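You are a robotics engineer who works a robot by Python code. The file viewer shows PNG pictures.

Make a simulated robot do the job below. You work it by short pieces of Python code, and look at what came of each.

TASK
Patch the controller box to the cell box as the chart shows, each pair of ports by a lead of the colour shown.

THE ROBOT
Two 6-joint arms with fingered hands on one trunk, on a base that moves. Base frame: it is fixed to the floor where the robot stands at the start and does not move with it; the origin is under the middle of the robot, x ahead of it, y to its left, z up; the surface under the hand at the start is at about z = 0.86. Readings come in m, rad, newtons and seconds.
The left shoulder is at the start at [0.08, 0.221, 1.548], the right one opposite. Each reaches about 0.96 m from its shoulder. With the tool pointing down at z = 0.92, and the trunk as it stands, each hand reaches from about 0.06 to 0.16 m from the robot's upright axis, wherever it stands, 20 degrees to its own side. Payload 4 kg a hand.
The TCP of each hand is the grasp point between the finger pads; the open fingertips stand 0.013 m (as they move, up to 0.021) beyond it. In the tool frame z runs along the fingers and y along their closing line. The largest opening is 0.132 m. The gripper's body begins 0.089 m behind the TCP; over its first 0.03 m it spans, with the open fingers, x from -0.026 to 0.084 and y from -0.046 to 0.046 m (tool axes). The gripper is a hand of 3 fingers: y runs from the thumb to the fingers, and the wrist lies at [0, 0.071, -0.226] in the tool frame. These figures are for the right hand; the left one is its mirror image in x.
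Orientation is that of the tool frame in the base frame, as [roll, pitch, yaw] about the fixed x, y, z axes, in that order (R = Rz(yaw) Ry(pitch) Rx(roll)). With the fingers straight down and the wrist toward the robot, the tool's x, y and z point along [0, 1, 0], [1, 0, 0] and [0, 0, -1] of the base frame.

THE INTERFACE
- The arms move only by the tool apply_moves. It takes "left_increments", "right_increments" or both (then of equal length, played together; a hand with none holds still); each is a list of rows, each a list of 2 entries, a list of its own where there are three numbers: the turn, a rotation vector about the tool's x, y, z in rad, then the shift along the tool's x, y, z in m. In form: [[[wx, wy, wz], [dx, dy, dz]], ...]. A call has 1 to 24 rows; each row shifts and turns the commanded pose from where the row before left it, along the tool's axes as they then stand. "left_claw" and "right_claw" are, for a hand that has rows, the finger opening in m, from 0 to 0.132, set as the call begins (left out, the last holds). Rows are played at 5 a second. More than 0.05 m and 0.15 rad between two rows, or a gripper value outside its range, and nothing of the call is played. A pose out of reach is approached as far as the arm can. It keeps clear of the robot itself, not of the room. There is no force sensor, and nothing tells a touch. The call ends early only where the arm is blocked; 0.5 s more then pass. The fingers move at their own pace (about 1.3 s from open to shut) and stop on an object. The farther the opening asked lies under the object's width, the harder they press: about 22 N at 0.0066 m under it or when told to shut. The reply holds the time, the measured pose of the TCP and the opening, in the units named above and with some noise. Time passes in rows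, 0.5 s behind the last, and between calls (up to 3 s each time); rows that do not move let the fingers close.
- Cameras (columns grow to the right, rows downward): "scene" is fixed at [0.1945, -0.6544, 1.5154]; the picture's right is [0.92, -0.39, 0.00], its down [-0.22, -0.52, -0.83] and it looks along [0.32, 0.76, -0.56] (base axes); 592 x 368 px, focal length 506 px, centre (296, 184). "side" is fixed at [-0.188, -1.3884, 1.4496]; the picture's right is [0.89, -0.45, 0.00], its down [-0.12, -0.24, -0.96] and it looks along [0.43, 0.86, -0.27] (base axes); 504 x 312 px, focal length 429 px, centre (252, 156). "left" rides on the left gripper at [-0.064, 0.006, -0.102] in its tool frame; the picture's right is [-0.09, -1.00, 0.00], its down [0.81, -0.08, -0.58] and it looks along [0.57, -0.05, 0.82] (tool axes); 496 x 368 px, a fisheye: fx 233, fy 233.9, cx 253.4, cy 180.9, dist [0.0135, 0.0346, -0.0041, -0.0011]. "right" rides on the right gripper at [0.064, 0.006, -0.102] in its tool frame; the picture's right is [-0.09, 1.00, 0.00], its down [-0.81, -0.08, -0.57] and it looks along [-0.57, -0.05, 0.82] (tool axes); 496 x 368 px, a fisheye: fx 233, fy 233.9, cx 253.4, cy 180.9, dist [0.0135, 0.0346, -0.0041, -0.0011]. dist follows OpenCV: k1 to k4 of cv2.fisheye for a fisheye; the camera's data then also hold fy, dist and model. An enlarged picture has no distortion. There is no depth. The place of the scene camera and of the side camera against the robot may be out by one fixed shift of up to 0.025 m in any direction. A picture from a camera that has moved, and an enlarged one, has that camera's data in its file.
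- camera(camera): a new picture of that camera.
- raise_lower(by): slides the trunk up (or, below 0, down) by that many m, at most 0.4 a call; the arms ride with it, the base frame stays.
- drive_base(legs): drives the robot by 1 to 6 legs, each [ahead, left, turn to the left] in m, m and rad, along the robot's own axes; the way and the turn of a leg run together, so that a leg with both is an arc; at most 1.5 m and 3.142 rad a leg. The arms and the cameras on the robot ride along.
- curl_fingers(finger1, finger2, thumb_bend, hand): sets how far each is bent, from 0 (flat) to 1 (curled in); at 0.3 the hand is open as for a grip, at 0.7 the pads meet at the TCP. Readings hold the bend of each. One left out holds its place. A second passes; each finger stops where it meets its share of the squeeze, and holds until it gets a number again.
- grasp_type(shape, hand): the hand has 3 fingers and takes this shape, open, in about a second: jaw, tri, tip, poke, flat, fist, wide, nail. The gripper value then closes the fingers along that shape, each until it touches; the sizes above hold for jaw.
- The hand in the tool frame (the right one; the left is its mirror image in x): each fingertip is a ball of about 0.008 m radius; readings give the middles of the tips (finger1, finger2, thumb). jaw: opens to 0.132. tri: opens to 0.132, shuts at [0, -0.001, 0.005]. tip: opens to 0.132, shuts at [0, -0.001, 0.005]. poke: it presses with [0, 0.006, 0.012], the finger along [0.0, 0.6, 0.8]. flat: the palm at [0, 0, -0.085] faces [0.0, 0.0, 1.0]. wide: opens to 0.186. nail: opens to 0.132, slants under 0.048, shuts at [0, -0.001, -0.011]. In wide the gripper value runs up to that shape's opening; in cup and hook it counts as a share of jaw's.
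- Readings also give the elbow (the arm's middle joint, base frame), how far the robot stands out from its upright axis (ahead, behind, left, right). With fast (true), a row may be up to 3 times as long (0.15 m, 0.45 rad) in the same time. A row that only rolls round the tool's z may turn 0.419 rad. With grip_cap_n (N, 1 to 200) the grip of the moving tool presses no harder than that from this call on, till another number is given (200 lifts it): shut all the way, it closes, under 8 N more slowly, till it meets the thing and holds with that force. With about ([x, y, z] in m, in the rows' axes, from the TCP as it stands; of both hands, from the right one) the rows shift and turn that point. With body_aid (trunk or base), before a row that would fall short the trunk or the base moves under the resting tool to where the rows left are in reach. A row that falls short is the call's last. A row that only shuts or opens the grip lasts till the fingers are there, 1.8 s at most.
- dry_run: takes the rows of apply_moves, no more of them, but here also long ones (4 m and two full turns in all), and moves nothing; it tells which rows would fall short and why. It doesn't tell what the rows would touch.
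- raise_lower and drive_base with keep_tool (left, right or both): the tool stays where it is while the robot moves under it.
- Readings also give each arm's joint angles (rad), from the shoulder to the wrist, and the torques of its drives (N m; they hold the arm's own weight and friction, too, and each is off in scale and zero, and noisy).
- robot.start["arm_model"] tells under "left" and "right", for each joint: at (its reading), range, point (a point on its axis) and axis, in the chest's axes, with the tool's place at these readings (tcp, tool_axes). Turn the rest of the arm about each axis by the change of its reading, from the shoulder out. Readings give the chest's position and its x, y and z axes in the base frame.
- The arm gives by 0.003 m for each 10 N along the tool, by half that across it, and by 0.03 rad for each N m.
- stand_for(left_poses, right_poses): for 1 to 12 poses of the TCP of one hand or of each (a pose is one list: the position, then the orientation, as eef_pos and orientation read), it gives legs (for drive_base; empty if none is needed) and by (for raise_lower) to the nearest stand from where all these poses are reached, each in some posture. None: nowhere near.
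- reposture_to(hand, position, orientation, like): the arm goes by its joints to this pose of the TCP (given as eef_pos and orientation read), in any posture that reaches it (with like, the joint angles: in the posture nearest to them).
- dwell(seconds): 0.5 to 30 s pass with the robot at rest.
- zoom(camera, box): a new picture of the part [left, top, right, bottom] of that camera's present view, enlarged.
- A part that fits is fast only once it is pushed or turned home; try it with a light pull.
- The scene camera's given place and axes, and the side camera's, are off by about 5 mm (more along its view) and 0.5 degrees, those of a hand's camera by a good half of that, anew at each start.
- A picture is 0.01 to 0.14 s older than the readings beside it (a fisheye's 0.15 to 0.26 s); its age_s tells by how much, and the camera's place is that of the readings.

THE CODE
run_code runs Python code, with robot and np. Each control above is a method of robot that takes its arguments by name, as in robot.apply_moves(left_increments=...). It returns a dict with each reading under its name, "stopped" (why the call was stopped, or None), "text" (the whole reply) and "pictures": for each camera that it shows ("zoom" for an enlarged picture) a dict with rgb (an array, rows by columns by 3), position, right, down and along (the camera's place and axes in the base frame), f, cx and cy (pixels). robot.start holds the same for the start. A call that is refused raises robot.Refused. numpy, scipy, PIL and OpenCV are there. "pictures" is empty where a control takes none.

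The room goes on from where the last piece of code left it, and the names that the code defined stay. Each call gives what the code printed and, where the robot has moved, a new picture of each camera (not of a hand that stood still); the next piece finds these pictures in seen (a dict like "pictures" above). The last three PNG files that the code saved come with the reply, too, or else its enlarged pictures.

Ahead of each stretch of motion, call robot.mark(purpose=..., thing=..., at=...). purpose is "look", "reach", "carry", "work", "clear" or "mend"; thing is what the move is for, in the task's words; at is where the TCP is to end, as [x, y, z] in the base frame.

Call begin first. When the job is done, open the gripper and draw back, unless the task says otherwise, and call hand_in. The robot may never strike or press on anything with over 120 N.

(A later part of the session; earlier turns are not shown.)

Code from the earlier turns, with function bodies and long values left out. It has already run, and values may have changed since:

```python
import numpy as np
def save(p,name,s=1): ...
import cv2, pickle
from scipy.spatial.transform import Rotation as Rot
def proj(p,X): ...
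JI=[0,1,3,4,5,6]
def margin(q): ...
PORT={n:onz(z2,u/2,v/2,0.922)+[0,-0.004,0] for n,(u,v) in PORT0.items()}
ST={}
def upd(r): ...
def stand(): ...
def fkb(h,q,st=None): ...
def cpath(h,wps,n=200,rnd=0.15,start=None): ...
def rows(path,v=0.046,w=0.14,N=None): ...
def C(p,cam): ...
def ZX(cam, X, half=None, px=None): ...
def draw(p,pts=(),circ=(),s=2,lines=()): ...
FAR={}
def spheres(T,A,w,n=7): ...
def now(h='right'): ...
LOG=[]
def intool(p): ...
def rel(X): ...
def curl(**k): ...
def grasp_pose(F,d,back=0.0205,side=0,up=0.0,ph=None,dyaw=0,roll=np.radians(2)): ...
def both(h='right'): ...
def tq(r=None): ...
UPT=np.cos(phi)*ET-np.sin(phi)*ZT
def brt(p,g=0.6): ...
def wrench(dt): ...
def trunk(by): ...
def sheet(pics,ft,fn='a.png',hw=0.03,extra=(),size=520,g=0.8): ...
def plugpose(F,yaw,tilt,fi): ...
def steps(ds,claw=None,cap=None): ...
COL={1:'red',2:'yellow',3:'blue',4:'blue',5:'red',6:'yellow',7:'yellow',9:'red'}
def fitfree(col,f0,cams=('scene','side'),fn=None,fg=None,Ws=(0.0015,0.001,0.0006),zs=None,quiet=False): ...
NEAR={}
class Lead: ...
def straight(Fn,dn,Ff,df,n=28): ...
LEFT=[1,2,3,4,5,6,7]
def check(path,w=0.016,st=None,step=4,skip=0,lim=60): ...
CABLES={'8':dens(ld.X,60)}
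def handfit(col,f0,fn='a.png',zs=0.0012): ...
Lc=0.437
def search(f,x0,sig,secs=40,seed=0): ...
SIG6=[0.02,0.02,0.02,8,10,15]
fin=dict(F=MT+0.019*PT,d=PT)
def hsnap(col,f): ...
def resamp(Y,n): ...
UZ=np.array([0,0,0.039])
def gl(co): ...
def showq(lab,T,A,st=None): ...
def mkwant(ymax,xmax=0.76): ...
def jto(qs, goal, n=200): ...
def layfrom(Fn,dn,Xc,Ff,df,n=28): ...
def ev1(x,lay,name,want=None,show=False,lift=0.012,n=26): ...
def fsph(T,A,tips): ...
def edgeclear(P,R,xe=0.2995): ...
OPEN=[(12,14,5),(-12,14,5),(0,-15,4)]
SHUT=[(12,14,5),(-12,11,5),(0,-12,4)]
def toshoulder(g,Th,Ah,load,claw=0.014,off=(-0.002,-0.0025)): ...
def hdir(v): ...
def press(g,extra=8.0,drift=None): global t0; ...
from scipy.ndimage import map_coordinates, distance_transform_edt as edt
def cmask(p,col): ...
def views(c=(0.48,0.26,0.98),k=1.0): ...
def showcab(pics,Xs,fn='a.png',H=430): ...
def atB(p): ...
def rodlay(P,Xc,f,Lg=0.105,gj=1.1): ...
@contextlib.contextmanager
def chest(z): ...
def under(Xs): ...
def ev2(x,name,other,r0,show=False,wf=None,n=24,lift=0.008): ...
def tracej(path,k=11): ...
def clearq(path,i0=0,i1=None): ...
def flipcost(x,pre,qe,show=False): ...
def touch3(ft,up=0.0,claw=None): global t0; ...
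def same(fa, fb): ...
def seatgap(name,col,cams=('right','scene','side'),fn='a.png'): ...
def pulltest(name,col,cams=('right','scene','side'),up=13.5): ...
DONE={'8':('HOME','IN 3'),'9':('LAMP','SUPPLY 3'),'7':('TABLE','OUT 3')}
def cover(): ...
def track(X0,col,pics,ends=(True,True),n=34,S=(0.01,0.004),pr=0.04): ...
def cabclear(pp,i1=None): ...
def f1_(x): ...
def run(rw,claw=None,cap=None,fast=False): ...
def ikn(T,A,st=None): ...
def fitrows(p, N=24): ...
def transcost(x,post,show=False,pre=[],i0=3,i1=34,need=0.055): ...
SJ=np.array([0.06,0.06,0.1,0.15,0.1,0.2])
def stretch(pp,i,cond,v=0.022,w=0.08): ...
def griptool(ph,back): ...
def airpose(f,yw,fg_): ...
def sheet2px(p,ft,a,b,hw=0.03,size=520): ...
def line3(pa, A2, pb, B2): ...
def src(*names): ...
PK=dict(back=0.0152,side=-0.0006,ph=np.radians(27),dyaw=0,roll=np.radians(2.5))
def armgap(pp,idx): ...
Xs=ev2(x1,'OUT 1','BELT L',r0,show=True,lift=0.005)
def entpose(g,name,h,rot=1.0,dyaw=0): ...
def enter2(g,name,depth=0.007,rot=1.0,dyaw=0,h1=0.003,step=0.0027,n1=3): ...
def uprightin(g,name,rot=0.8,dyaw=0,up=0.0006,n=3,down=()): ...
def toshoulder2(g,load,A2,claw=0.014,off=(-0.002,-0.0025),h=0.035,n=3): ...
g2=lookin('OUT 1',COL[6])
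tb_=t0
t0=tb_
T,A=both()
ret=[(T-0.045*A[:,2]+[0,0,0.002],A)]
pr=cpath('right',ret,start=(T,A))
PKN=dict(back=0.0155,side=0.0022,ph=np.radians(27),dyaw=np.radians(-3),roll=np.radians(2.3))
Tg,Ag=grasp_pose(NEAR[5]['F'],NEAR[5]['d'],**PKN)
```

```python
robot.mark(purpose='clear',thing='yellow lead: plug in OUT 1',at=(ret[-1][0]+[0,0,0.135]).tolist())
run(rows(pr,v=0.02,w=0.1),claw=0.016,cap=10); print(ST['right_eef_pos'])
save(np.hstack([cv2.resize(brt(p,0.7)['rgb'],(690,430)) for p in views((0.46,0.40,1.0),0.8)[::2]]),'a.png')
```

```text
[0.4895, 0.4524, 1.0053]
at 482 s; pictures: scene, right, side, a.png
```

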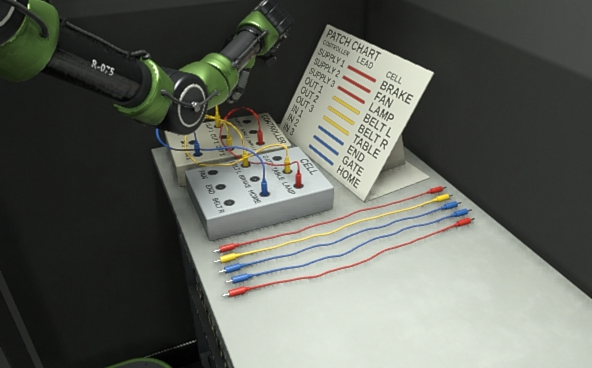

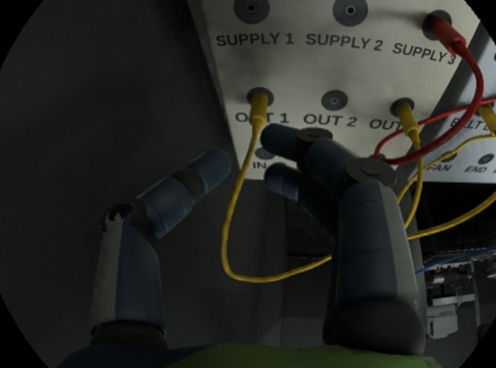

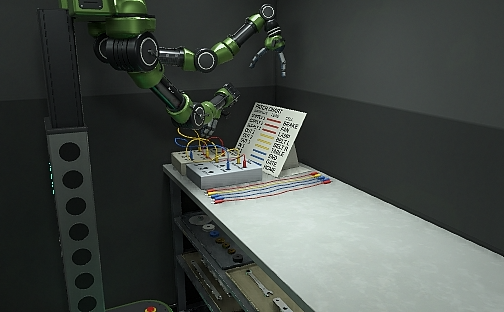

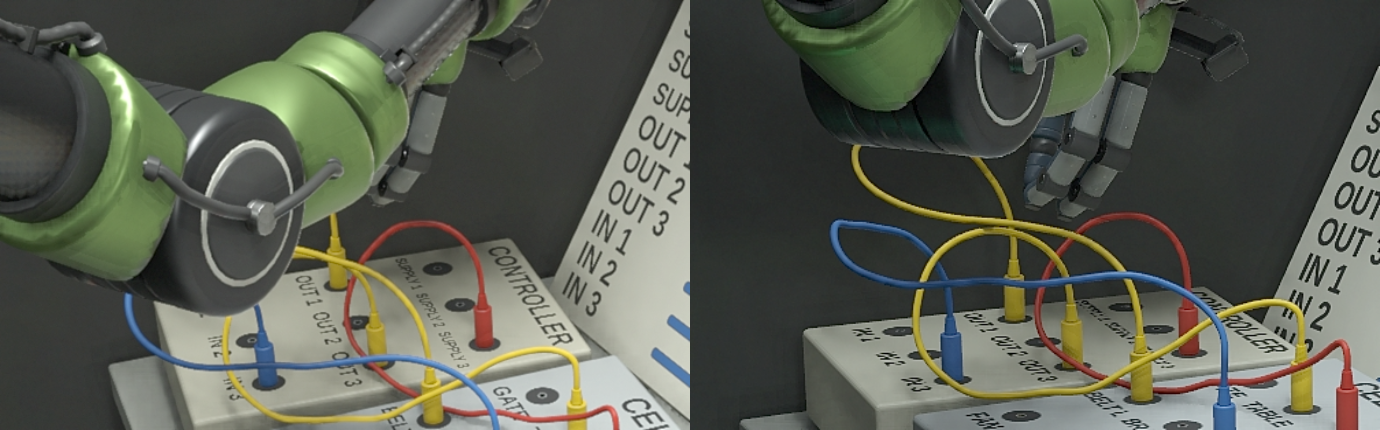

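```python
trunk(1.533-stand()[3]); print(stand(),ST['right_eef_pos'])
pics=views((0.45,0.33,0.99),1.25)
CABLES['6']=track(resamp(Xs[-1][1:-1],34),COL[6],pics,S=(0.02,0.01,0.004))
showcab(pics,list(CABLES.values())); cover()
Tg,Ag=grasp_pose(NEAR[5]['F'],NEAR[5]['d'],**PKN); H=(Tg+[0,0,0.018],Ag); qh=ikn(*H); qa=np.array(ST['right_joint angles']); print(qa[JI].round(2),qh[JI].round(2),margin(qh))
```

```text
(0.0055, 0.1651, 0.002, 1.5307) [0.4874, 0.4517, 1.1401]
8 {'END': (4, 93)}
9 {'OUT 2': (19, 59)}
7 {'FAN': (20, 8)}
6 {'IN 1': (1, 131), 'IN 2': (20, 99)}
[-0.69  0.78  1.03  0.86 -1.44  2.49] [-0.09  0.37  0.79 -0.52 -1.96 -2.13] 0.04333939131060527
at 484 s; pictures: scene, right, left, side, a.png
```

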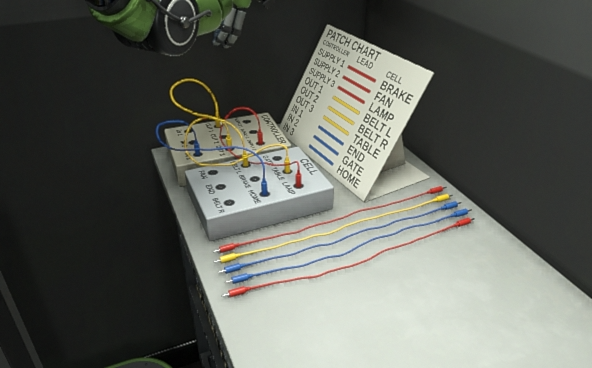

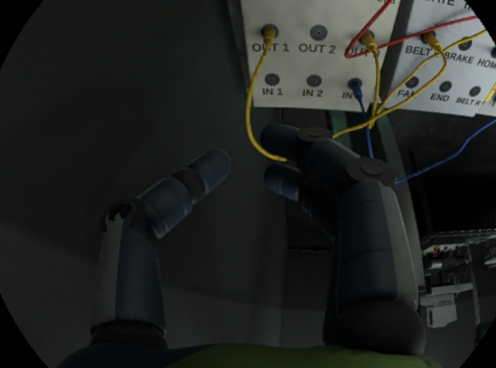

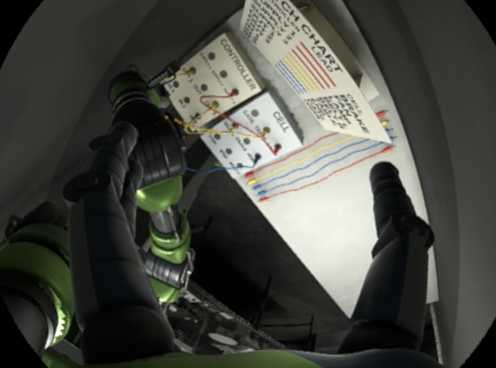

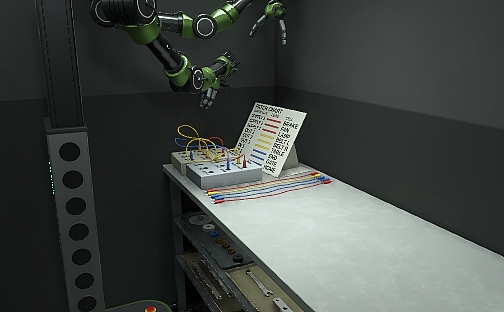

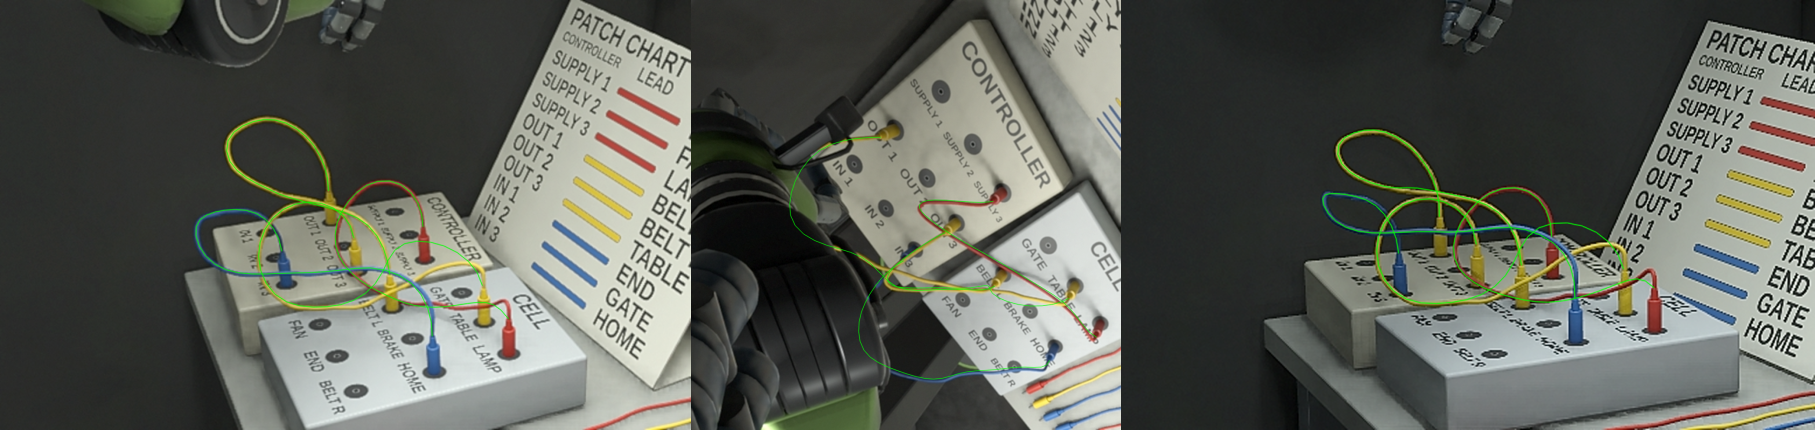

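```python
X_=CABLES['7'].copy(); j_=np.argmin(np.linalg.norm(X_[:,:2]-PORT['BELT L'][:2],axis=1)); print(j_,X_[0],X_[-1])
P=PORT['TABLE']; X0=np.r_[[P+UZ,P+[0,0,0.062],[0.525,0.205,0.995],[0.497,0.225,0.975],[0.468,0.24,0.952]],X_[j_+3:]]
CABLES['7']=track(X0,COL[7],pics,S=(0.006,0.003)); showcab(pics,list(CABLES.values())); cover()
def plugpts():
    return np.concatenate([PORT[p]+np.outer(np.linspace(0.004,0.036,5),[0,0,1]) for v in DONE.values() for p in v])
def roomscan(name,yaws,f=None,hs=(0.0255,0.008,0.019+0.0,0.05)):
    f=fin if f is None else f; PP=plugpts()
    for yw in yaws:
        o={}; m_=9
        for h in hs:
            t,a=plugpose(PORT[name]+[0,0,h],yw,0,f); P_,R_,N_=spheres(t,a,0.014,7); q=ikn(t,a); m_=min(m_,-9 if q is None else margin(q))
            for k,X in list(CABLES.items())+[('plug',PP)]:
                X=X if k=='plug' else resamp(X,120); c=np.linalg.norm(P_[:,None]-X[None],axis=2).min(1)-R_-(0.006 if k=='plug' else 0.002); j=c.argmin()
                if k not in o or c[j]*1e3<o[k][0]: o[k]=(round(c[j]*1e3),str(N_[j]))
        print(yw,'m%.2f'%m_,{k:v for k,v in o.items() if v[0]<15})
roomscan('BRAKE',range(-30,80,10))
```

```text
9 [0.5419 0.1934 0.9608] [0.4579 0.3364 0.9599]
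8 {'END': (4, 93)}
9 {'OUT 2': (19, 59)}
7 {'FAN': (18, 8)}
6 {'IN 1': (1, 131), 'IN 2': (20, 99)}
-30 m-0.11 {'8': (-8, 'T1'), '7': (2, 'A1'), '6': (5, 'A2'), 'plug': (9, 'A1')}
-20 m0.01 {'8': (-15, 'cam'), '7': (5, 'A1'), '6': (12, 'A2'), 'plug': (11, 'A1')}
-10 m0.14 {'8': (-8, 'T1'), '7': (9, 'A1'), 'plug': (14, 'A1')}
0 m0.28 {'8': (-10, 'T2'), '7': (14, 'A1')}
10 m0.43 {'8': (-10, 'T2')}
20 m0.60 {'8': (-10, 'B2')}
30 m0.68 {'8': (-9, 'B2')}
40 m0.65 {'8': (-9, 'B1')}
50 m0.64 {'8': (-11, 'A2')}
60 m0.64 {'8': (-11, 'A2')}
70 m0.37 {'8': (-6, 'A1')}
at 484 s; pictures: a.png
```

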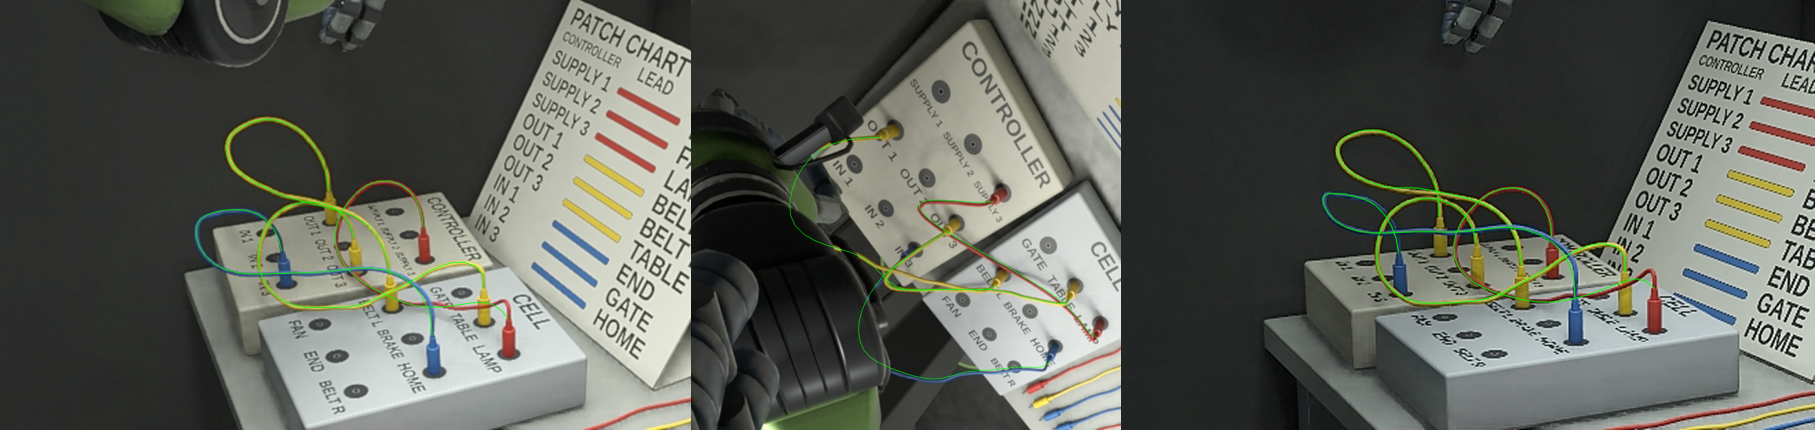

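```python
n5,f5=NEAR[5],FAR[5]; Tg,Ag=grasp_pose(n5['F'],n5['d'],**PKN); start=(Tg,Ag); fi=dict(F=Ag.T@(n5['F']-Tg)-0.001*UPT,d=Ag.T@n5['d'])
lay=Lead(straight(n5['F'],n5['d'],f5['F'],f5['d']),Lg=0.11,wp=0.3,mu=0.5,L=Lc); print(Lc)
want=mkwant(-0.088,0.76)
x0=np.r_[0.24,-0.34,0.895,-3,88,3, 0.26,-0.18,0.89,7,77,-44, 0.42,0,1.01,25,56,-32, 0.46,0.215,1.06,19,45,-60, 20]
Xs=ev1(x0,lay,'BRAKE',want,show=True)
sig=np.r_[np.tile(SIG6,4),3]
x5=search(lambda x:ev1(x,lay,'BRAKE',want),x0,sig,secs=100)
Xs=ev1(x5,lay,'BRAKE',want,show=True)
```

```text
0.437
cost 51.5 pen 0.0 land 5.5 rows 31 far [ 0.702 -0.109  0.866] yaw -38
 Mp [ 5  9 10 11 12 13 16 15 13 12 12 10  5 -1 -5 -6 -6 -5 -5 -1  5  8  7  7  5 -2 -6] 
 My [  0   7  10  12  14  15  16   3  -4  -7  -9 -11 -15 -19 -21 -23 -26 -29 -31 -33 -37 -40 -39 -37 -33 -28 -26] 
 ax [  38  -25  -24  -22  -21  -19  -15   19   26   27   26   24   26   30   31   32   34   37   41   44   46   52   58   62   62   59 -111]
[[  0.24  -0.34   0.9   -3.    88.     3.  ]
 [  0.26  -0.18   0.89   7.    77.   -44.  ]
 [  0.42   0.     1.01  25.    56.   -32.  ]
 [  0.46   0.22   1.06  19.    45.   -60.  ]] 20.0
evals 337 cost 45.0
cost 45.0 pen 0.3 land 0.0 rows 34 far [ 0.659 -0.143  0.866] yaw -59
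 Mp [ 5 10 12 14 15 18 16 11  6  1 -4 -5 -2  0 -2 -7 -6  0  1  2  3  4  6  8  7  5  0] 
 My [  0   8  11  14  17  18   2 -11 -16 -18 -19 -20 -24 -28 -29 -28 -29 -29 -28 -28 -29 -28 -29 -31 -30 -24 -19] 
 ax [  38  -24  -21  -18  -14   -9   24   35   37   37   36   35   36   39   39   38   36   30   28   33   42   48   54   58   60   57 -115]
[[  0.2   -0.34   0.9  -10.73  83.21  -6.98]
 [  0.31  -0.18   0.88   7.07  60.43 -43.76]
 [  0.44  -0.04   1.02  14.81  42.3  -22.13]
 [  0.46   0.25   1.01  36.32  78.7  -38.59]] 19.0
at 484 s; pictures: none, as the robot has not moved
```

```python
for oh in (0.022,0.024):
  Fe=np.array([0.2995-oh,-0.062,0.8664]); de=np.array([np.cos(np.radians(183)),np.sin(np.radians(183)),0])
  for ph in (27,31,35):
    for back in (13,14.5,15.5):
        o=[]
        for roll in (2.3,4,6):
            for up_ in np.arange(3,-8,-0.25):
                T,A=grasp_pose(Fe,de,back=back*1e-3,up=up_*1e-3,ph=np.radians(ph),roll=np.radians(roll)); c=np.minimum(edgeclear(*fsph(T,A,OPEN)),edgeclear(*fsph(T,A,SHUT)))
                if c.min()<0.0005: break
            tp=T+np.array(SHUT)*1e-3@A.T; o.append('roll %d up %.1f off %.1f (%s)'%(roll,up_,((tp[1,2]+tp[2,2])/2-0.8664)*1e3,'BAT'[c.argmin()//42]+str(c.argmin()%42)))
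        print(oh,ph,back,' | '.join(o))
for ph in (27,31,35): showq('edge ph%d'%ph,*grasp_pose(Fe,de,back=0.014,up=-0.002,ph=np.radians(ph),roll=np.radians(3)))
```

```text
0.022 27 13 roll 2 up 0.0 off 2.1 (T5) | roll 4 up -0.8 off 1.4 (T5) | roll 6 up -1.5 off 0.6 (T5)
0.022 27 14.5 roll 2 up 0.2 off 2.4 (T4) | roll 4 up -0.5 off 1.6 (T4) | roll 6 up -1.2 off 0.9 (T4)
0.022 27 15.5 roll 2 up 0.2 off 2.4 (T3) | roll 4 up -0.2 off 1.9 (T3) | roll 6 up -1.0 off 1.1 (T3)
0.022 31 13 roll 2 up -0.5 off 1.7 (T5) | roll 4 up -1.0 off 1.2 (T5) | roll 6 up -1.8 off 0.4 (T4)
0.022 31 14.5 roll 2 up -0.2 off 1.9 (T4) | roll 4 up -0.8 off 1.4 (T3) | roll 6 up -1.5 off 0.7 (T3)
0.022 31 15.5 roll 2 up 0.0 off 2.2 (T3) | roll 4 up -0.5 off 1.7 (T3) | roll 6 up -1.2 off 0.9 (T2)
0.022 35 13 roll 2 up -1.0 off 1.2 (T4) | roll 4 up -1.5 off 0.7 (T4) | roll 6 up -2.2 off -0.1 (T4)
0.022 35 14.5 roll 2 up -0.5 off 1.7 (T3) | roll 4 up -1.0 off 1.2 (T3) | roll 6 up -1.8 off 0.4 (T3)
0.022 35 15.5 roll 2 up -0.2 off 1.9 (T2) | roll 4 up -0.8 off 1.4 (T2) | roll 6 up -1.5 off 0.7 (T2)
0.024 27 13 roll 2 up -0.2 off 1.9 (T7) | roll 4 up -1.0 off 1.1 (T7) | roll 6 up -1.8 off 0.4 (T6)
0.024 27 14.5 roll 2 up 0.0 off 2.1 (T6) | roll 4 up -0.8 off 1.4 (T5) | roll 6 up -1.5 off 0.6 (T5)
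0.024 27 15.5 roll 2 up 0.0 off 2.1 (T5) | roll 4 up -0.5 off 1.6 (T5) | roll 6 up -1.2 off 0.9 (T4)
0.024 31 13 roll 2 up -0.8 off 1.4 (T6) | roll 4 up -1.5 off 0.7 (T6) | roll 6 up -2.2 off -0.1 (T6)
0.024 31 14.5 roll 2 up -0.5 off 1.7 (T5) | roll 4 up -1.2 off 0.9 (T5) | roll 6 up -2.0 off 0.2 (T5)
0.024 31 15.5 roll 2 up -0.5 off 1.7 (T4) | roll 4 up -1.0 off 1.2 (T4) | roll 6 up -1.8 off 0.4 (T4)
0.024 35 13 roll 2 up -1.5 off 0.7 (T6) | roll 4 up -2.0 off 0.2 (T6) | roll 6 up -2.8 off -0.6 (T5)
0.024 35 14.5 roll 2 up -1.0 off 1.2 (T5) | roll 4 up -1.8 off 0.4 (T5) | roll 6 up -2.2 off -0.1 (T4)
0.024 35 15.5 roll 2 up -0.8 off 1.4 (T4) | roll 4 up -1.2 off 0.9 (T4) | roll 6 up -2.0 off 0.2 (T4)
edge ph27              F [-0.16  0.17  1.    2.55  1.95  0.93] m0.06 b0.20  N [-0.16  0.17  1.   -0.59 -1.95 -2.21] m0.06 b0.20
edge ph31              F [-0.16  0.12  1.11  2.55  1.94  0.94] m0.07 b0.18  N [-0.16  0.12  1.11 -0.6  -1.94 -2.2 ] m0.07 b0.18
edge ph35              F [-0.17  0.07  1.21  2.54  1.93  0.96] m0.08 b0.16  N [-0.17  0.07  1.21 -0.6  -1.93 -2.18] m0.08 b0.16
at 484 s; pictures: none, as the robot has not moved
```

```python
PKN=dict(back=0.0140,side=0.0022,ph=np.radians(31),dyaw=np.radians(-3),roll=np.radians(2.3)); PK=PKN
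Tg,Ag=grasp_pose(NEAR[5]['F'],NEAR[5]['d'],**PK); H=(Tg+[0,0,0.018],Ag); qh=ikn(*H); qp=ikn(Tg+[0.0,-0.01,0.05],Rot.from_rotvec([0,-0.15,0]).as_matrix()@Ag); qa=np.array(ST['right_joint angles']); print(qh[JI].round(2),margin(qh),qp[JI].round(2),margin(qp))
x0=np.r_[(0.67*qa+0.33*qh)[JI],(0.33*qa+0.67*qh)[JI]]; x0[[2,8]]+=0.3
xt=search(lambda x:transcost(x,[qp,qh],i1=35),x0,np.tile(SJ,2),secs=30)
qs=transcost(xt,[qp,qh],show=True,i1=35); p=jto(qs,H); tracej(p); print(check(p))
```

```text
[-0.09  0.3   0.94 -0.53 -1.98 -2.13] 0.03017399212303129 [-0.07  0.16  1.31 -0.58 -2.04 -2.19] -0.03173334077574186
evals 1740 cost 60.4
len 0.71 rot 4.39 clear 0.049
0 [0.488 0.453 1.139] z [-0.39  0.16 -0.91] W [0.57 0.35 1.33]
19 [0.516 0.411 1.091] z [ 0.05  0.17 -0.98] W [0.54 0.31 1.31]
39 [0.537 0.393 1.075] z [ 0.33  0.37 -0.87] W [0.53 0.28 1.28]
59 [0.541 0.389 1.079] z [ 0.34  0.62 -0.7 ] W [0.53 0.25 1.27]
79 [0.549 0.372 1.078] z [ 0.16  0.79 -0.59] W [0.56 0.22 1.26]
99 [0.562 0.307 1.053] z [-0.11  0.83 -0.55] W [0.62 0.16 1.23]
119 [0.556 0.224 1.036] z [-0.33  0.76 -0.55] W [0.64 0.1  1.21]
139 [0.485 0.087 0.965] z [-0.54  0.49 -0.68] W [0.61 0.03 1.16]
159 [ 0.38  -0.038  0.927] z [-0.72  0.18 -0.67] W [ 0.53 -0.01  1.1 ]
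179 [ 0.349 -0.065  0.922] z [-0.78  0.1  -0.62] W [ 0.51 -0.02  1.09]
199 [ 0.349 -0.055  0.894] z [-0.85  0.1  -0.52] W [ 0.53 -0.01  1.03]
margin (-0.03, 172, 5) body 0.20 dq 0.15 rows 35 qend [-0.09  0.3   0.94 -0.53 -1.98 -2.13] {'cell': (29, 'A0', 144), 'table': (17, 'T0', 199), 'left': (14, 'T2', 0), 'leftarm': (42, 'fore', 0), 'cab8': (18, 'B0', 136), 'cab9': (23, 'T0', 132), 'cab7': (21, 'T0', 124)}
at 484 s; pictures: none, as the robot has not moved
```

```python
qp=qh+np.array([0.0,-0.03,0,0.2,0,0.02,0]); print(fkb('right',qp)[0],H[0])
def tc_(x,post,show=False,need=0.07,i1=33):
    c=transcost(x,post,need=need,i0=2,i1=i1)
    return c
xt=search(lambda x:tc_(x,[qp,qh]),xt,np.tile(SJ,2),secs=30)
qs=transcost(xt,[qp,qh],show=True,i1=33); p=jto(qs,H); tracej(p); print(check(p))
```

```text
[ 0.3895 -0.0527  0.9115] [ 0.3495 -0.0551  0.8938]
evals 1652 cost 48.5
len 0.71 rot 4.35 clear 0.070
0 [0.488 0.453 1.139] z [-0.39  0.16 -0.91] W [0.57 0.35 1.33]
19 [0.522 0.385 1.083] z [-0.    0.16 -0.99] W [0.55 0.29 1.3 ]
39 [0.544 0.34  1.057] z [ 0.28  0.31 -0.91] W [0.54 0.23 1.27]
59 [0.551 0.314 1.05 ] z [ 0.35  0.52 -0.78] W [0.54 0.19 1.25]
79 [0.554 0.294 1.056] z [ 0.29  0.71 -0.65] W [0.55 0.15 1.24]
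99 [0.573 0.259 1.048] z [ 0.11  0.8  -0.59] W [0.59 0.11 1.23]
119 [0.587 0.197 1.027] z [-0.14  0.77 -0.62] W [0.64 0.07 1.22]
139 [0.579 0.124 1.014] z [-0.38  0.65 -0.66] W [0.67 0.03 1.21]
159 [0.516 0.04  0.966] z [-0.56  0.41 -0.72] W [0.64 0.01 1.17]
179 [ 0.403 -0.045  0.914] z [-0.72  0.13 -0.68] W [ 0.55 -0.01  1.09]
199 [ 0.349 -0.055  0.894] z [-0.85  0.1  -0.52] W [ 0.53 -0.01  1.03]
margin (0.03, 199, 5) body 0.23 dq 0.15 rows 34 qend [-0.09  0.3   0.94 -0.53 -1.98 -2.13] {'cell': (48, 'A0', 160), 'table': (17, 'T0', 199), 'left': (14, 'T2', 0), 'leftarm': (42, 'fore', 0), 'cab9': (44, 'T0', 48), 'cab7': (45, 'T1', 112)}
at 484 s; pictures: none, as the robot has not moved
```

```python
def go(p,claw=0.0125,cap=10):
    rw,fs=fitrows(p); d=robot.dry_run(right_increments=rw); assert 'every row is in reach' in d['text'],d['text'][:500]
    run(rw,claw=claw,cap=cap,fast=fs); print(len(rw),'rows fast',fs,ST['right_eef_pos'],p[-1][0].round(4),stand())
robot.mark(purpose='reach',thing='red lead: near plug',at=Tg.tolist())
go(p); fh=handfit(COL[5],NEAR[5])
```

```text
24 rows fast True [0.3507, -0.0562, 0.8973] [ 0.3495 -0.0551  0.8938] (0.0054, 0.1646, 0.002, 1.5318)
plug [ 0.3366 -0.0495  0.865 ] yaw 178.0 [(48, 60)] rel [ 16.81   5.27 -22.79]
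at 490 s; pictures: scene, right, side, a.png
```

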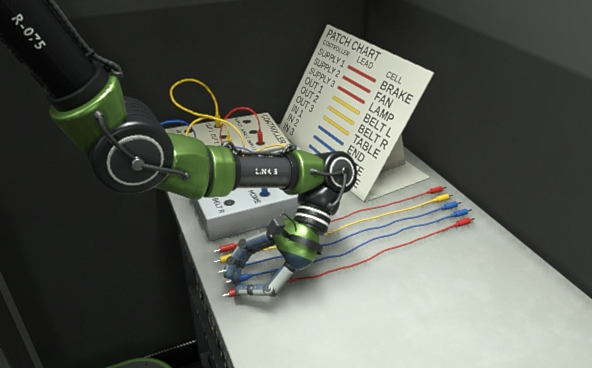

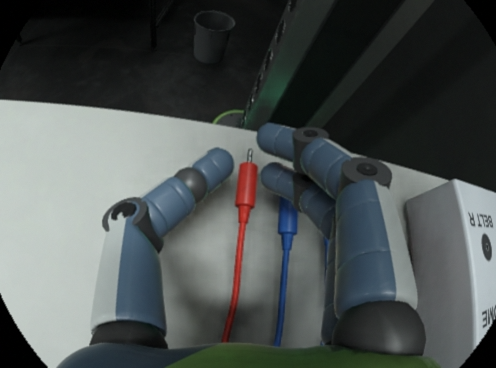

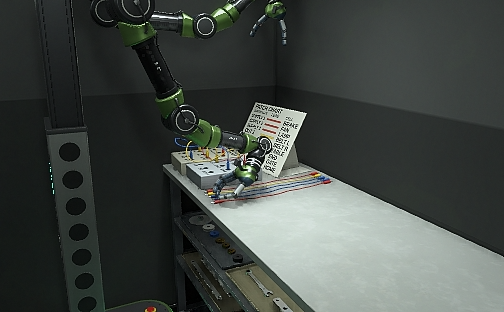

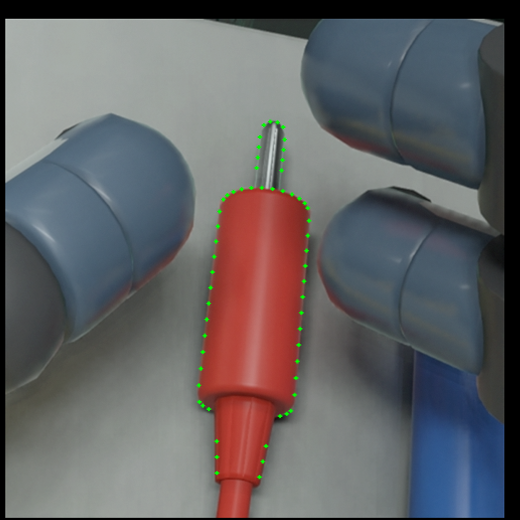

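```python
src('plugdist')
nb=dict(F=NEAR[4]['F']+(fh['F']-NEAR[5]['F']),d=NEAR[4]['d']); print(np.array(ST['right_fingertips'])*1e3)
def nbscan(fh,nbs,phs=(31,35,39),backs=(12,14),dys=(-3,3,9),side=0.0022,roll=2.3):
    tips=np.array(ST['right_fingertips'])*1e3
    for ph in phs:
        for back in backs:
            o=[]
            for dy in dys:
                T,A=grasp_pose(fh['F'],fh['d'],back=back*1e-3,side=side,up=fh['F'][2]-0.8662+0.002,ph=np.radians(ph),dyaw=np.radians(dy),roll=np.radians(roll)); P_,R_=fsph(T,A,tips)
                c=np.min([np.linalg.norm(P_[:,None]-(n_['F']-np.outer(np.linspace(0.003,0.025,12),n_['d']))[None],axis=2).min(1)-R_-0.006 for n_ in nbs],axis=0)
                c0=np.linalg.norm(P_[:,None]-(fh['F']-np.outer(np.linspace(0.003,0.025,12),fh['d']))[None],axis=2).min(1)-R_-0.006
                o.append('dy %d nb %.1f (%s%d) own %.1f'%(dy,c.min()*1e3,'BAT'[c.argmin()//42],c.argmin()%42,c0.min()*1e3))
            print(ph,back,' | '.join(o))
nbscan(fh,[nb],dys=(-15,-9,-3,3))
```

```text
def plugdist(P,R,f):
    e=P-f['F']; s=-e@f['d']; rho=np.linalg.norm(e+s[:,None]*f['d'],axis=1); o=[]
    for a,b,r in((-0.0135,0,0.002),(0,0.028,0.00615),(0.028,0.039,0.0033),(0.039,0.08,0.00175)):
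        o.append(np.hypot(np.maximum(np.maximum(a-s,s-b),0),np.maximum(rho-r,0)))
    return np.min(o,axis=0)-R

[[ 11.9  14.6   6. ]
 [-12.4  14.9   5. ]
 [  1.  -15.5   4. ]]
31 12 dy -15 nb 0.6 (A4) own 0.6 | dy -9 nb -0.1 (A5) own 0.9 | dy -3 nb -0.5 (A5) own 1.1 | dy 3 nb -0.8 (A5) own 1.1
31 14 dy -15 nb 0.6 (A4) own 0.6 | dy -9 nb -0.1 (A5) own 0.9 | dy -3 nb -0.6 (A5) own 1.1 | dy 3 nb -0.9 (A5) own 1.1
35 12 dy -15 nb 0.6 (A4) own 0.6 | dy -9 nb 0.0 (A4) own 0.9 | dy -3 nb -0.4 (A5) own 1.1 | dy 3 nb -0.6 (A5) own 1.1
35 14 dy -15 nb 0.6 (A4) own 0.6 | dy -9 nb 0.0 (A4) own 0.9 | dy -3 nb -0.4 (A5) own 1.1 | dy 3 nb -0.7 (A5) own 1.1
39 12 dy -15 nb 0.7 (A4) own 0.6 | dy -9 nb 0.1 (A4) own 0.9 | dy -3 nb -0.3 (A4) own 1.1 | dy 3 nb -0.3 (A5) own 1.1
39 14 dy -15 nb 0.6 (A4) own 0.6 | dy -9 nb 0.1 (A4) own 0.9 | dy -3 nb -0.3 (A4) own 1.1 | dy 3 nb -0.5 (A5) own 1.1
at 490 s; pictures: none, as the robot has not moved
```

```python
PK=dict(PKN,dyaw=np.radians(-6),side=0.0025)
touch3(fh,up=0.0003); fh2=handfit(COL[5],fh)
```

```text
force [-1.7 -1.2  6. ] z 0.8776 cmd 0.8749 tips [[0.0, 16.7, 0.7], [0.1, -15.0, 0.3]]
plug [ 0.3363 -0.0491  0.865 ] yaw 177.6 [(45, 57)] rel [13.62  0.09 -2.37]
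at 492 s; pictures: scene, right, side, a.png
```

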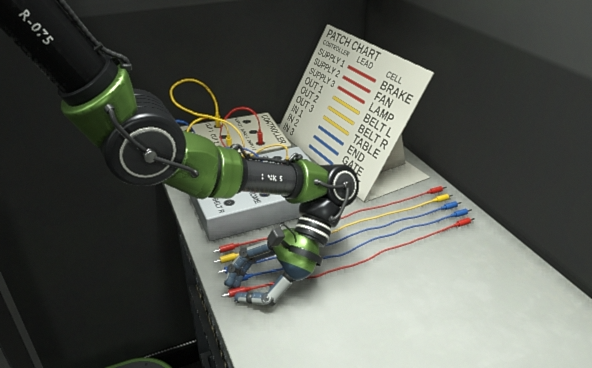

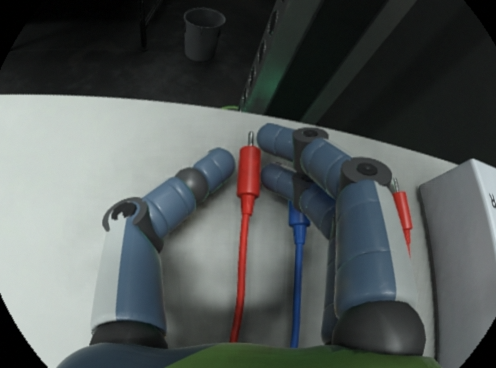

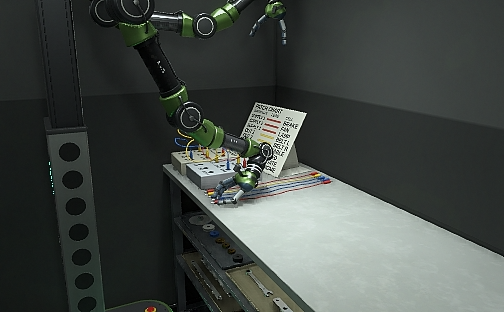

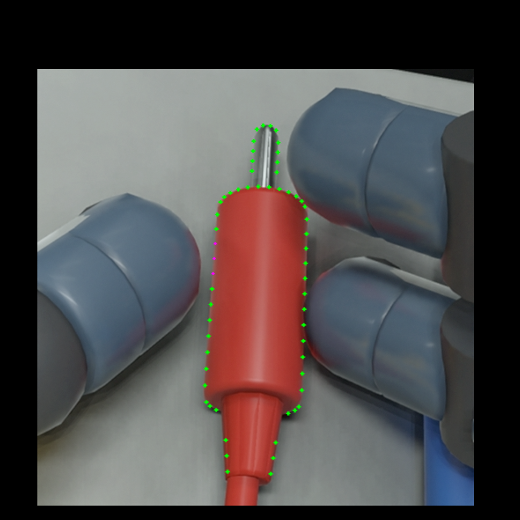

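```python
curl(finger2=0.705,thumb_bend=0.69)
tn,an=now(); f_=dict(F=an.T@(fh2['F']-tn),d=an.T@fh2['d']); f1=hsnap(COL[5],f_); print(wrench(tq()-t0).round(1))
sheet([intool(f1['pics'][0])],f1,'a.png')
```

```text
bend [0.66, 0.67, 0.67] tips rel [[10.57, 6.26, 19.98], [0.87, 13.79, 0.16], [0.23, -12.57, 0.43]] w 0.014
t 493.5 F [15.3 -0.7 -2.6] lat/up [-3.7  4.7] off [0.3 4.1] [(36, 43)] [0.66, 0.67, 0.67] [[0.9, 13.8, 0.2], [0.2, -12.6, 0.4]]
[-0.2  0.1  7.3]
at 495 s; pictures: scene, side, a.png
```

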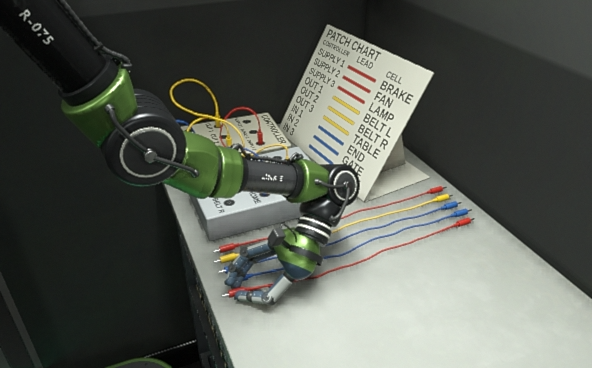

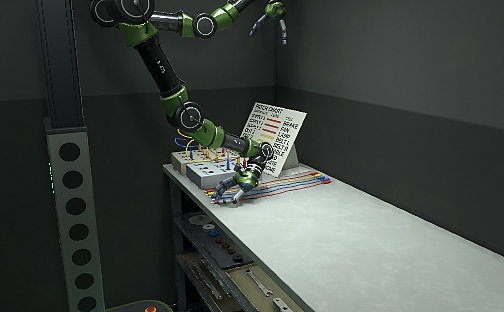

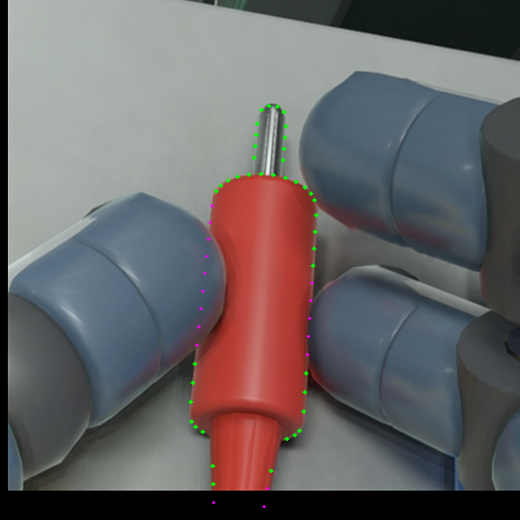

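```python
robot.mark(purpose='carry',thing='red lead: near plug to BRAKE',at=plugpose(PORT['BRAKE']+[0,0,0.0255],15,0,f1)[0].tolist())
dx_=(0.3005-0.024-fh2['F'][0])*1e3
steps([(0,0,1.6),(0,0,1.2),(-1,0,1.2),(dx_*0.12,-1,1),(dx_*0.3,-2,0),(dx_*0.33,-2,0),(dx_*0.18+1,-1,-0.3),(dx_*0.07,0,-0.7)])
f2=hsnap(COL[5],f1); same(f1,f2); print(wrench(tq()-t0).round(1),ST['right_eef_pos'])
def edgefit(f):
    tn,an=now(); Fw=tn+an@f['F']; p=C(ZX('right',[0.3,Fw[1],0.86],px=110),'right'); g_=cv2.GaussianBlur(p['rgb'].astype(float).mean(2),(0,0),1.2); E=[]
    xs=np.arange(0.288,0.312,0.0002)
    for y in Fw[1]+np.r_[np.arange(-0.11,-0.055,0.008),np.arange(-0.012,0.0131,0.002)]:
        uv=proj(p,np.c_[xs,np.full(len(xs),y),np.full(len(xs),0.86)]); v=map_coordinates(g_,[uv[:,1],uv[:,0]],order=1,mode='nearest'); dv=np.diff(v); E.append((y,xs[dv.argmax()],dv.max()))
    E=np.array(E); print((E[:,1]*1e3).round(1),E[:,2].round(0)); return p,Fw,E
p_,Fw,E=edgefit(f2); print(Fw); save(draw(brt(p_,0.8),lines=[np.array([[0.3005,y,0.86] for y in Fw[1]+np.array([-0.1,0.1])])]),'a.png')
```

```text
t 496.9 F [16.7 -0.  -5.4] lat/up [  7.3 -20.5] off [ 3.5 -0.1] [(6, 12)] [0.66, 0.67, 0.69] [[2.1, 14.2, -0.8], [-0.2, -11.5, 1.7]]
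moved in view: face [-0.1  0.6] tail [-1.4 -8.6]
[2.5 1.7 1.5] [0.2907, -0.059, 0.8784]
[306.2 305.4 304.4 303.6 302.8 302.  301.6 303.4 302.  301.8 301.8 301.8 301.8 301.6 301.8 301.8 301.8 301.6 301.6 301.8] [28. 26. 27. 27. 26. 25. 25.  4.  4.  8.  9.  9. 10. 10. 11.  9. 10.  9.  8.  7.]
[ 0.2733 -0.056   0.8644]
at 497 s; pictures: scene, right, side, a.png
```

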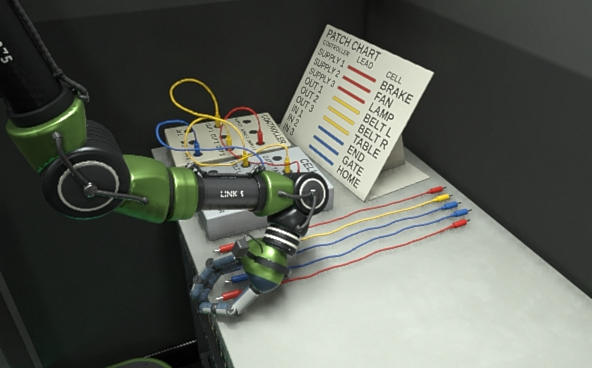

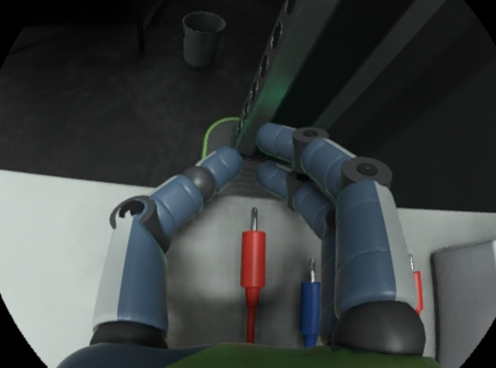

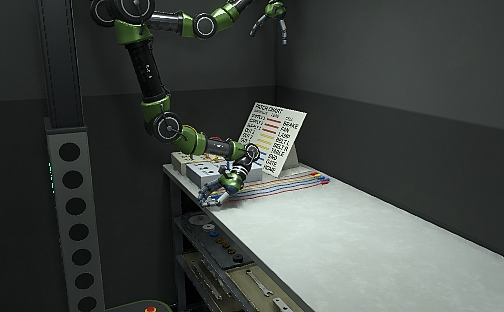

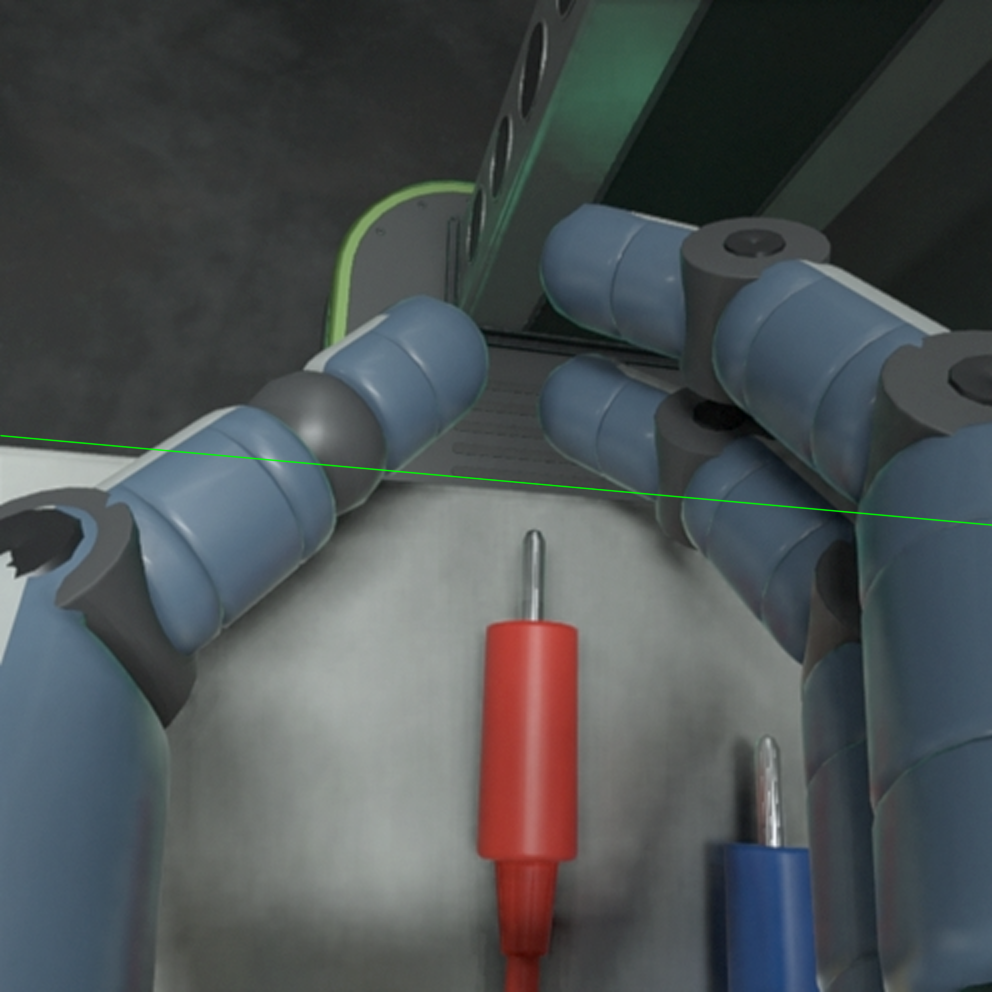

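```python
fh=handfit(COL[5],dict(F=np.array([0.323,-0.052,0.866]),d=NEAR[5]['d']))
```

```text
plug [ 0.3229 -0.0532  0.8652] yaw 178.7 [(53, 60)] rel [-31.84   9.55  -9.29]
at 497 s; pictures: a.png
```

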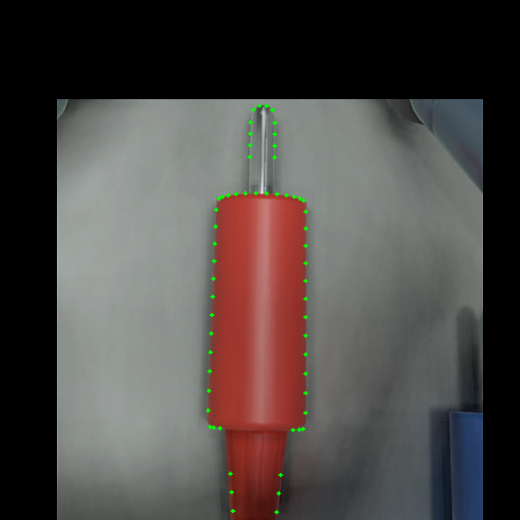

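```python
robot.mark(purpose='mend',thing='red lead: near plug (slid out of the pinch)',at=grasp_pose(fh['F'],fh['d'],**PK)[0].tolist())
PK=dict(PKN,dyaw=np.radians(-4),side=0.0015)
Tg,Ag=grasp_pose(fh['F'],fh['d'],up=0.0011+fh['F'][2]-0.8662,**PK); T,A=both(); print(Tg)
p=cpath('right',[(T+[0.004,0.001,0.008],A),(Tg+[-0.002,0,0.010],Ag),(Tg+[0,0,0.005],Ag)],start=(T,A)); run(rows(p,v=0.016,w=0.05),claw=0.0125,cap=10)
t0=tq(); tn,an=now(); fh=handfit(COL[5],fh); Tg,Ag=grasp_pose(fh['F'],fh['d'],up=0.0011+fh['F'][2]-0.8662,**PK); print(tn,Tg)
run(rows(cpath('right',[(Tg,Ag)],start=(tn,an)),N=2)); print(wrench(tq()-t0).round(1),ST['right_eef_pos'],rel(ST['right_fingertips'])[1:]); fh2=handfit(COL[5],fh)
```

```text
[ 0.3376 -0.057   0.8758]
plug [ 0.3243 -0.0531  0.8654] yaw 178.7 [(52, 58)] rel [-30.12   9.37 -10.85]
[ 0.2929 -0.0599  0.8806] [ 0.339  -0.0569  0.8761]
[-3.  -0.4 -1.8] [0.3394, -0.0562, 0.877] [[  0.03  15.06   0.85]
 [ -0.13 -15.69  -1.13]]
plug [ 0.3237 -0.0516  0.8655] yaw 179.0 [(44, 56)] rel [16.   -0.49 -2.67]
at 499 s; pictures: scene, right, side, a.png
```

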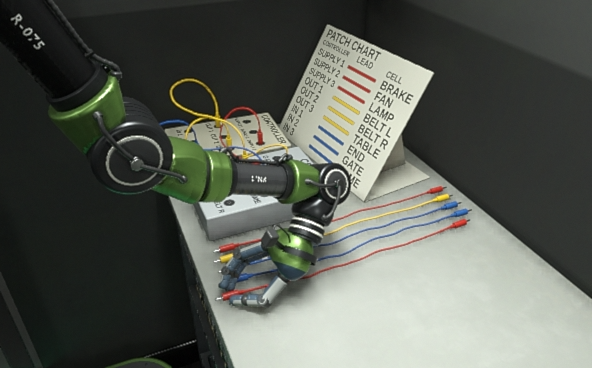

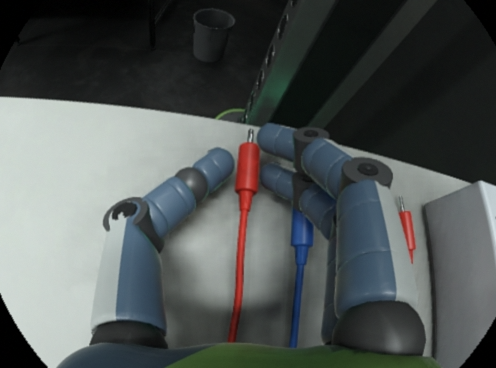

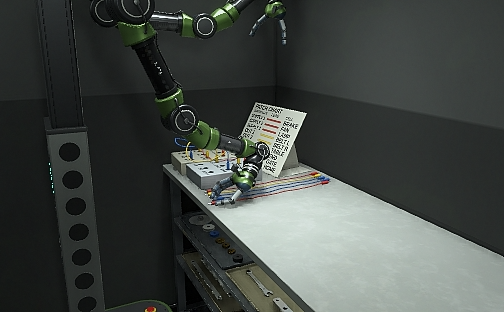

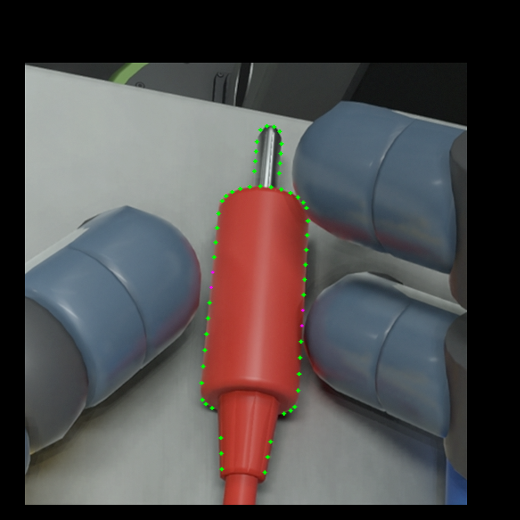

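```python
print(LOG[-2]['text'][:700])
def run(rw,claw=None,cap=None,fast=False):
    kw={'right_increments':rw}
    if claw is not None: kw['right_claw']=claw
    if cap is not None: kw['grip_cap_n']=cap
    if fast: kw['fast']=True
    r=upd(robot.apply_moves(**kw)); LOG.append(r)
    if r['stopped'] or 'short' in r['text']: print('STOPPED',r['stopped'],r['text'][:400]); raise RuntimeError('the call ended short')
    return r
t0=tq(); curl(finger2=0.705,thumb_bend=0.695)
tn,an=now(); f_=dict(F=an.T@(fh2['F']-tn),d=an.T@fh2['d']); f1=hsnap(COL[5],f_); print(wrench(tq()-t0).round(1))
sheet([intool(f1['pics'][0])],f1,'a.png')
```

```text
time: 497.7
left_eef_pos: [0.7449, 0.3072, 1.432]
left_orientation: [2.885, -0.051, -2.28]
left_gripper_width: 0.1318
left_shape: jaw
left_bend: [0.3, 0.3, 0.3]
left_fingertips: [[-0.0117, 0.0736, 0.0055], [0.0117, 0.0742, 0.0055], [-0.0005, -0.0754, 0.0039]]
left_joint angles: [-0.096, 1.337, 0.0, 0.925, 0.304, -1.902, 2.691]
left_joint torques: [0.48, 25.38, -1.71, 7.07, 0.33, 0.27, -0.2]
left_elbow: [0.453, 0.3479, 1.4818]
right_eef_pos: [0.2922, -0.06, 0.8804]
right_orientation: [2.556, -0.901, -2.605]
right_gripper_width: 0.0119
right_shape: jaw
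right_bend: [0.66, 0.67, 0.66]
right_fingertips: [[0.0119, 0.0146, 0.006], [-0.0116, 0.0135, 0.0049], [-0.0004, -0.0152, 0.0043]]
right_joint a
bend [0.66, 0.68, 0.69] tips rel [[10.57, 6.26, 19.98], [1.39, 11.47, -2.27], [0.13, -12.97, 1.37]] w 0.0127
t 499.7 F [17.5 -1.3 -3.3] lat/up [-3.4  5.3] off [-0.4  4.4] [(39, 43)] [0.66, 0.68, 0.69] [[1.4, 11.5, -2.3], [0.1, -13.0, 1.4]]
[0.6 1.  1.9]
at 500 s; pictures: scene, side, a.png
```

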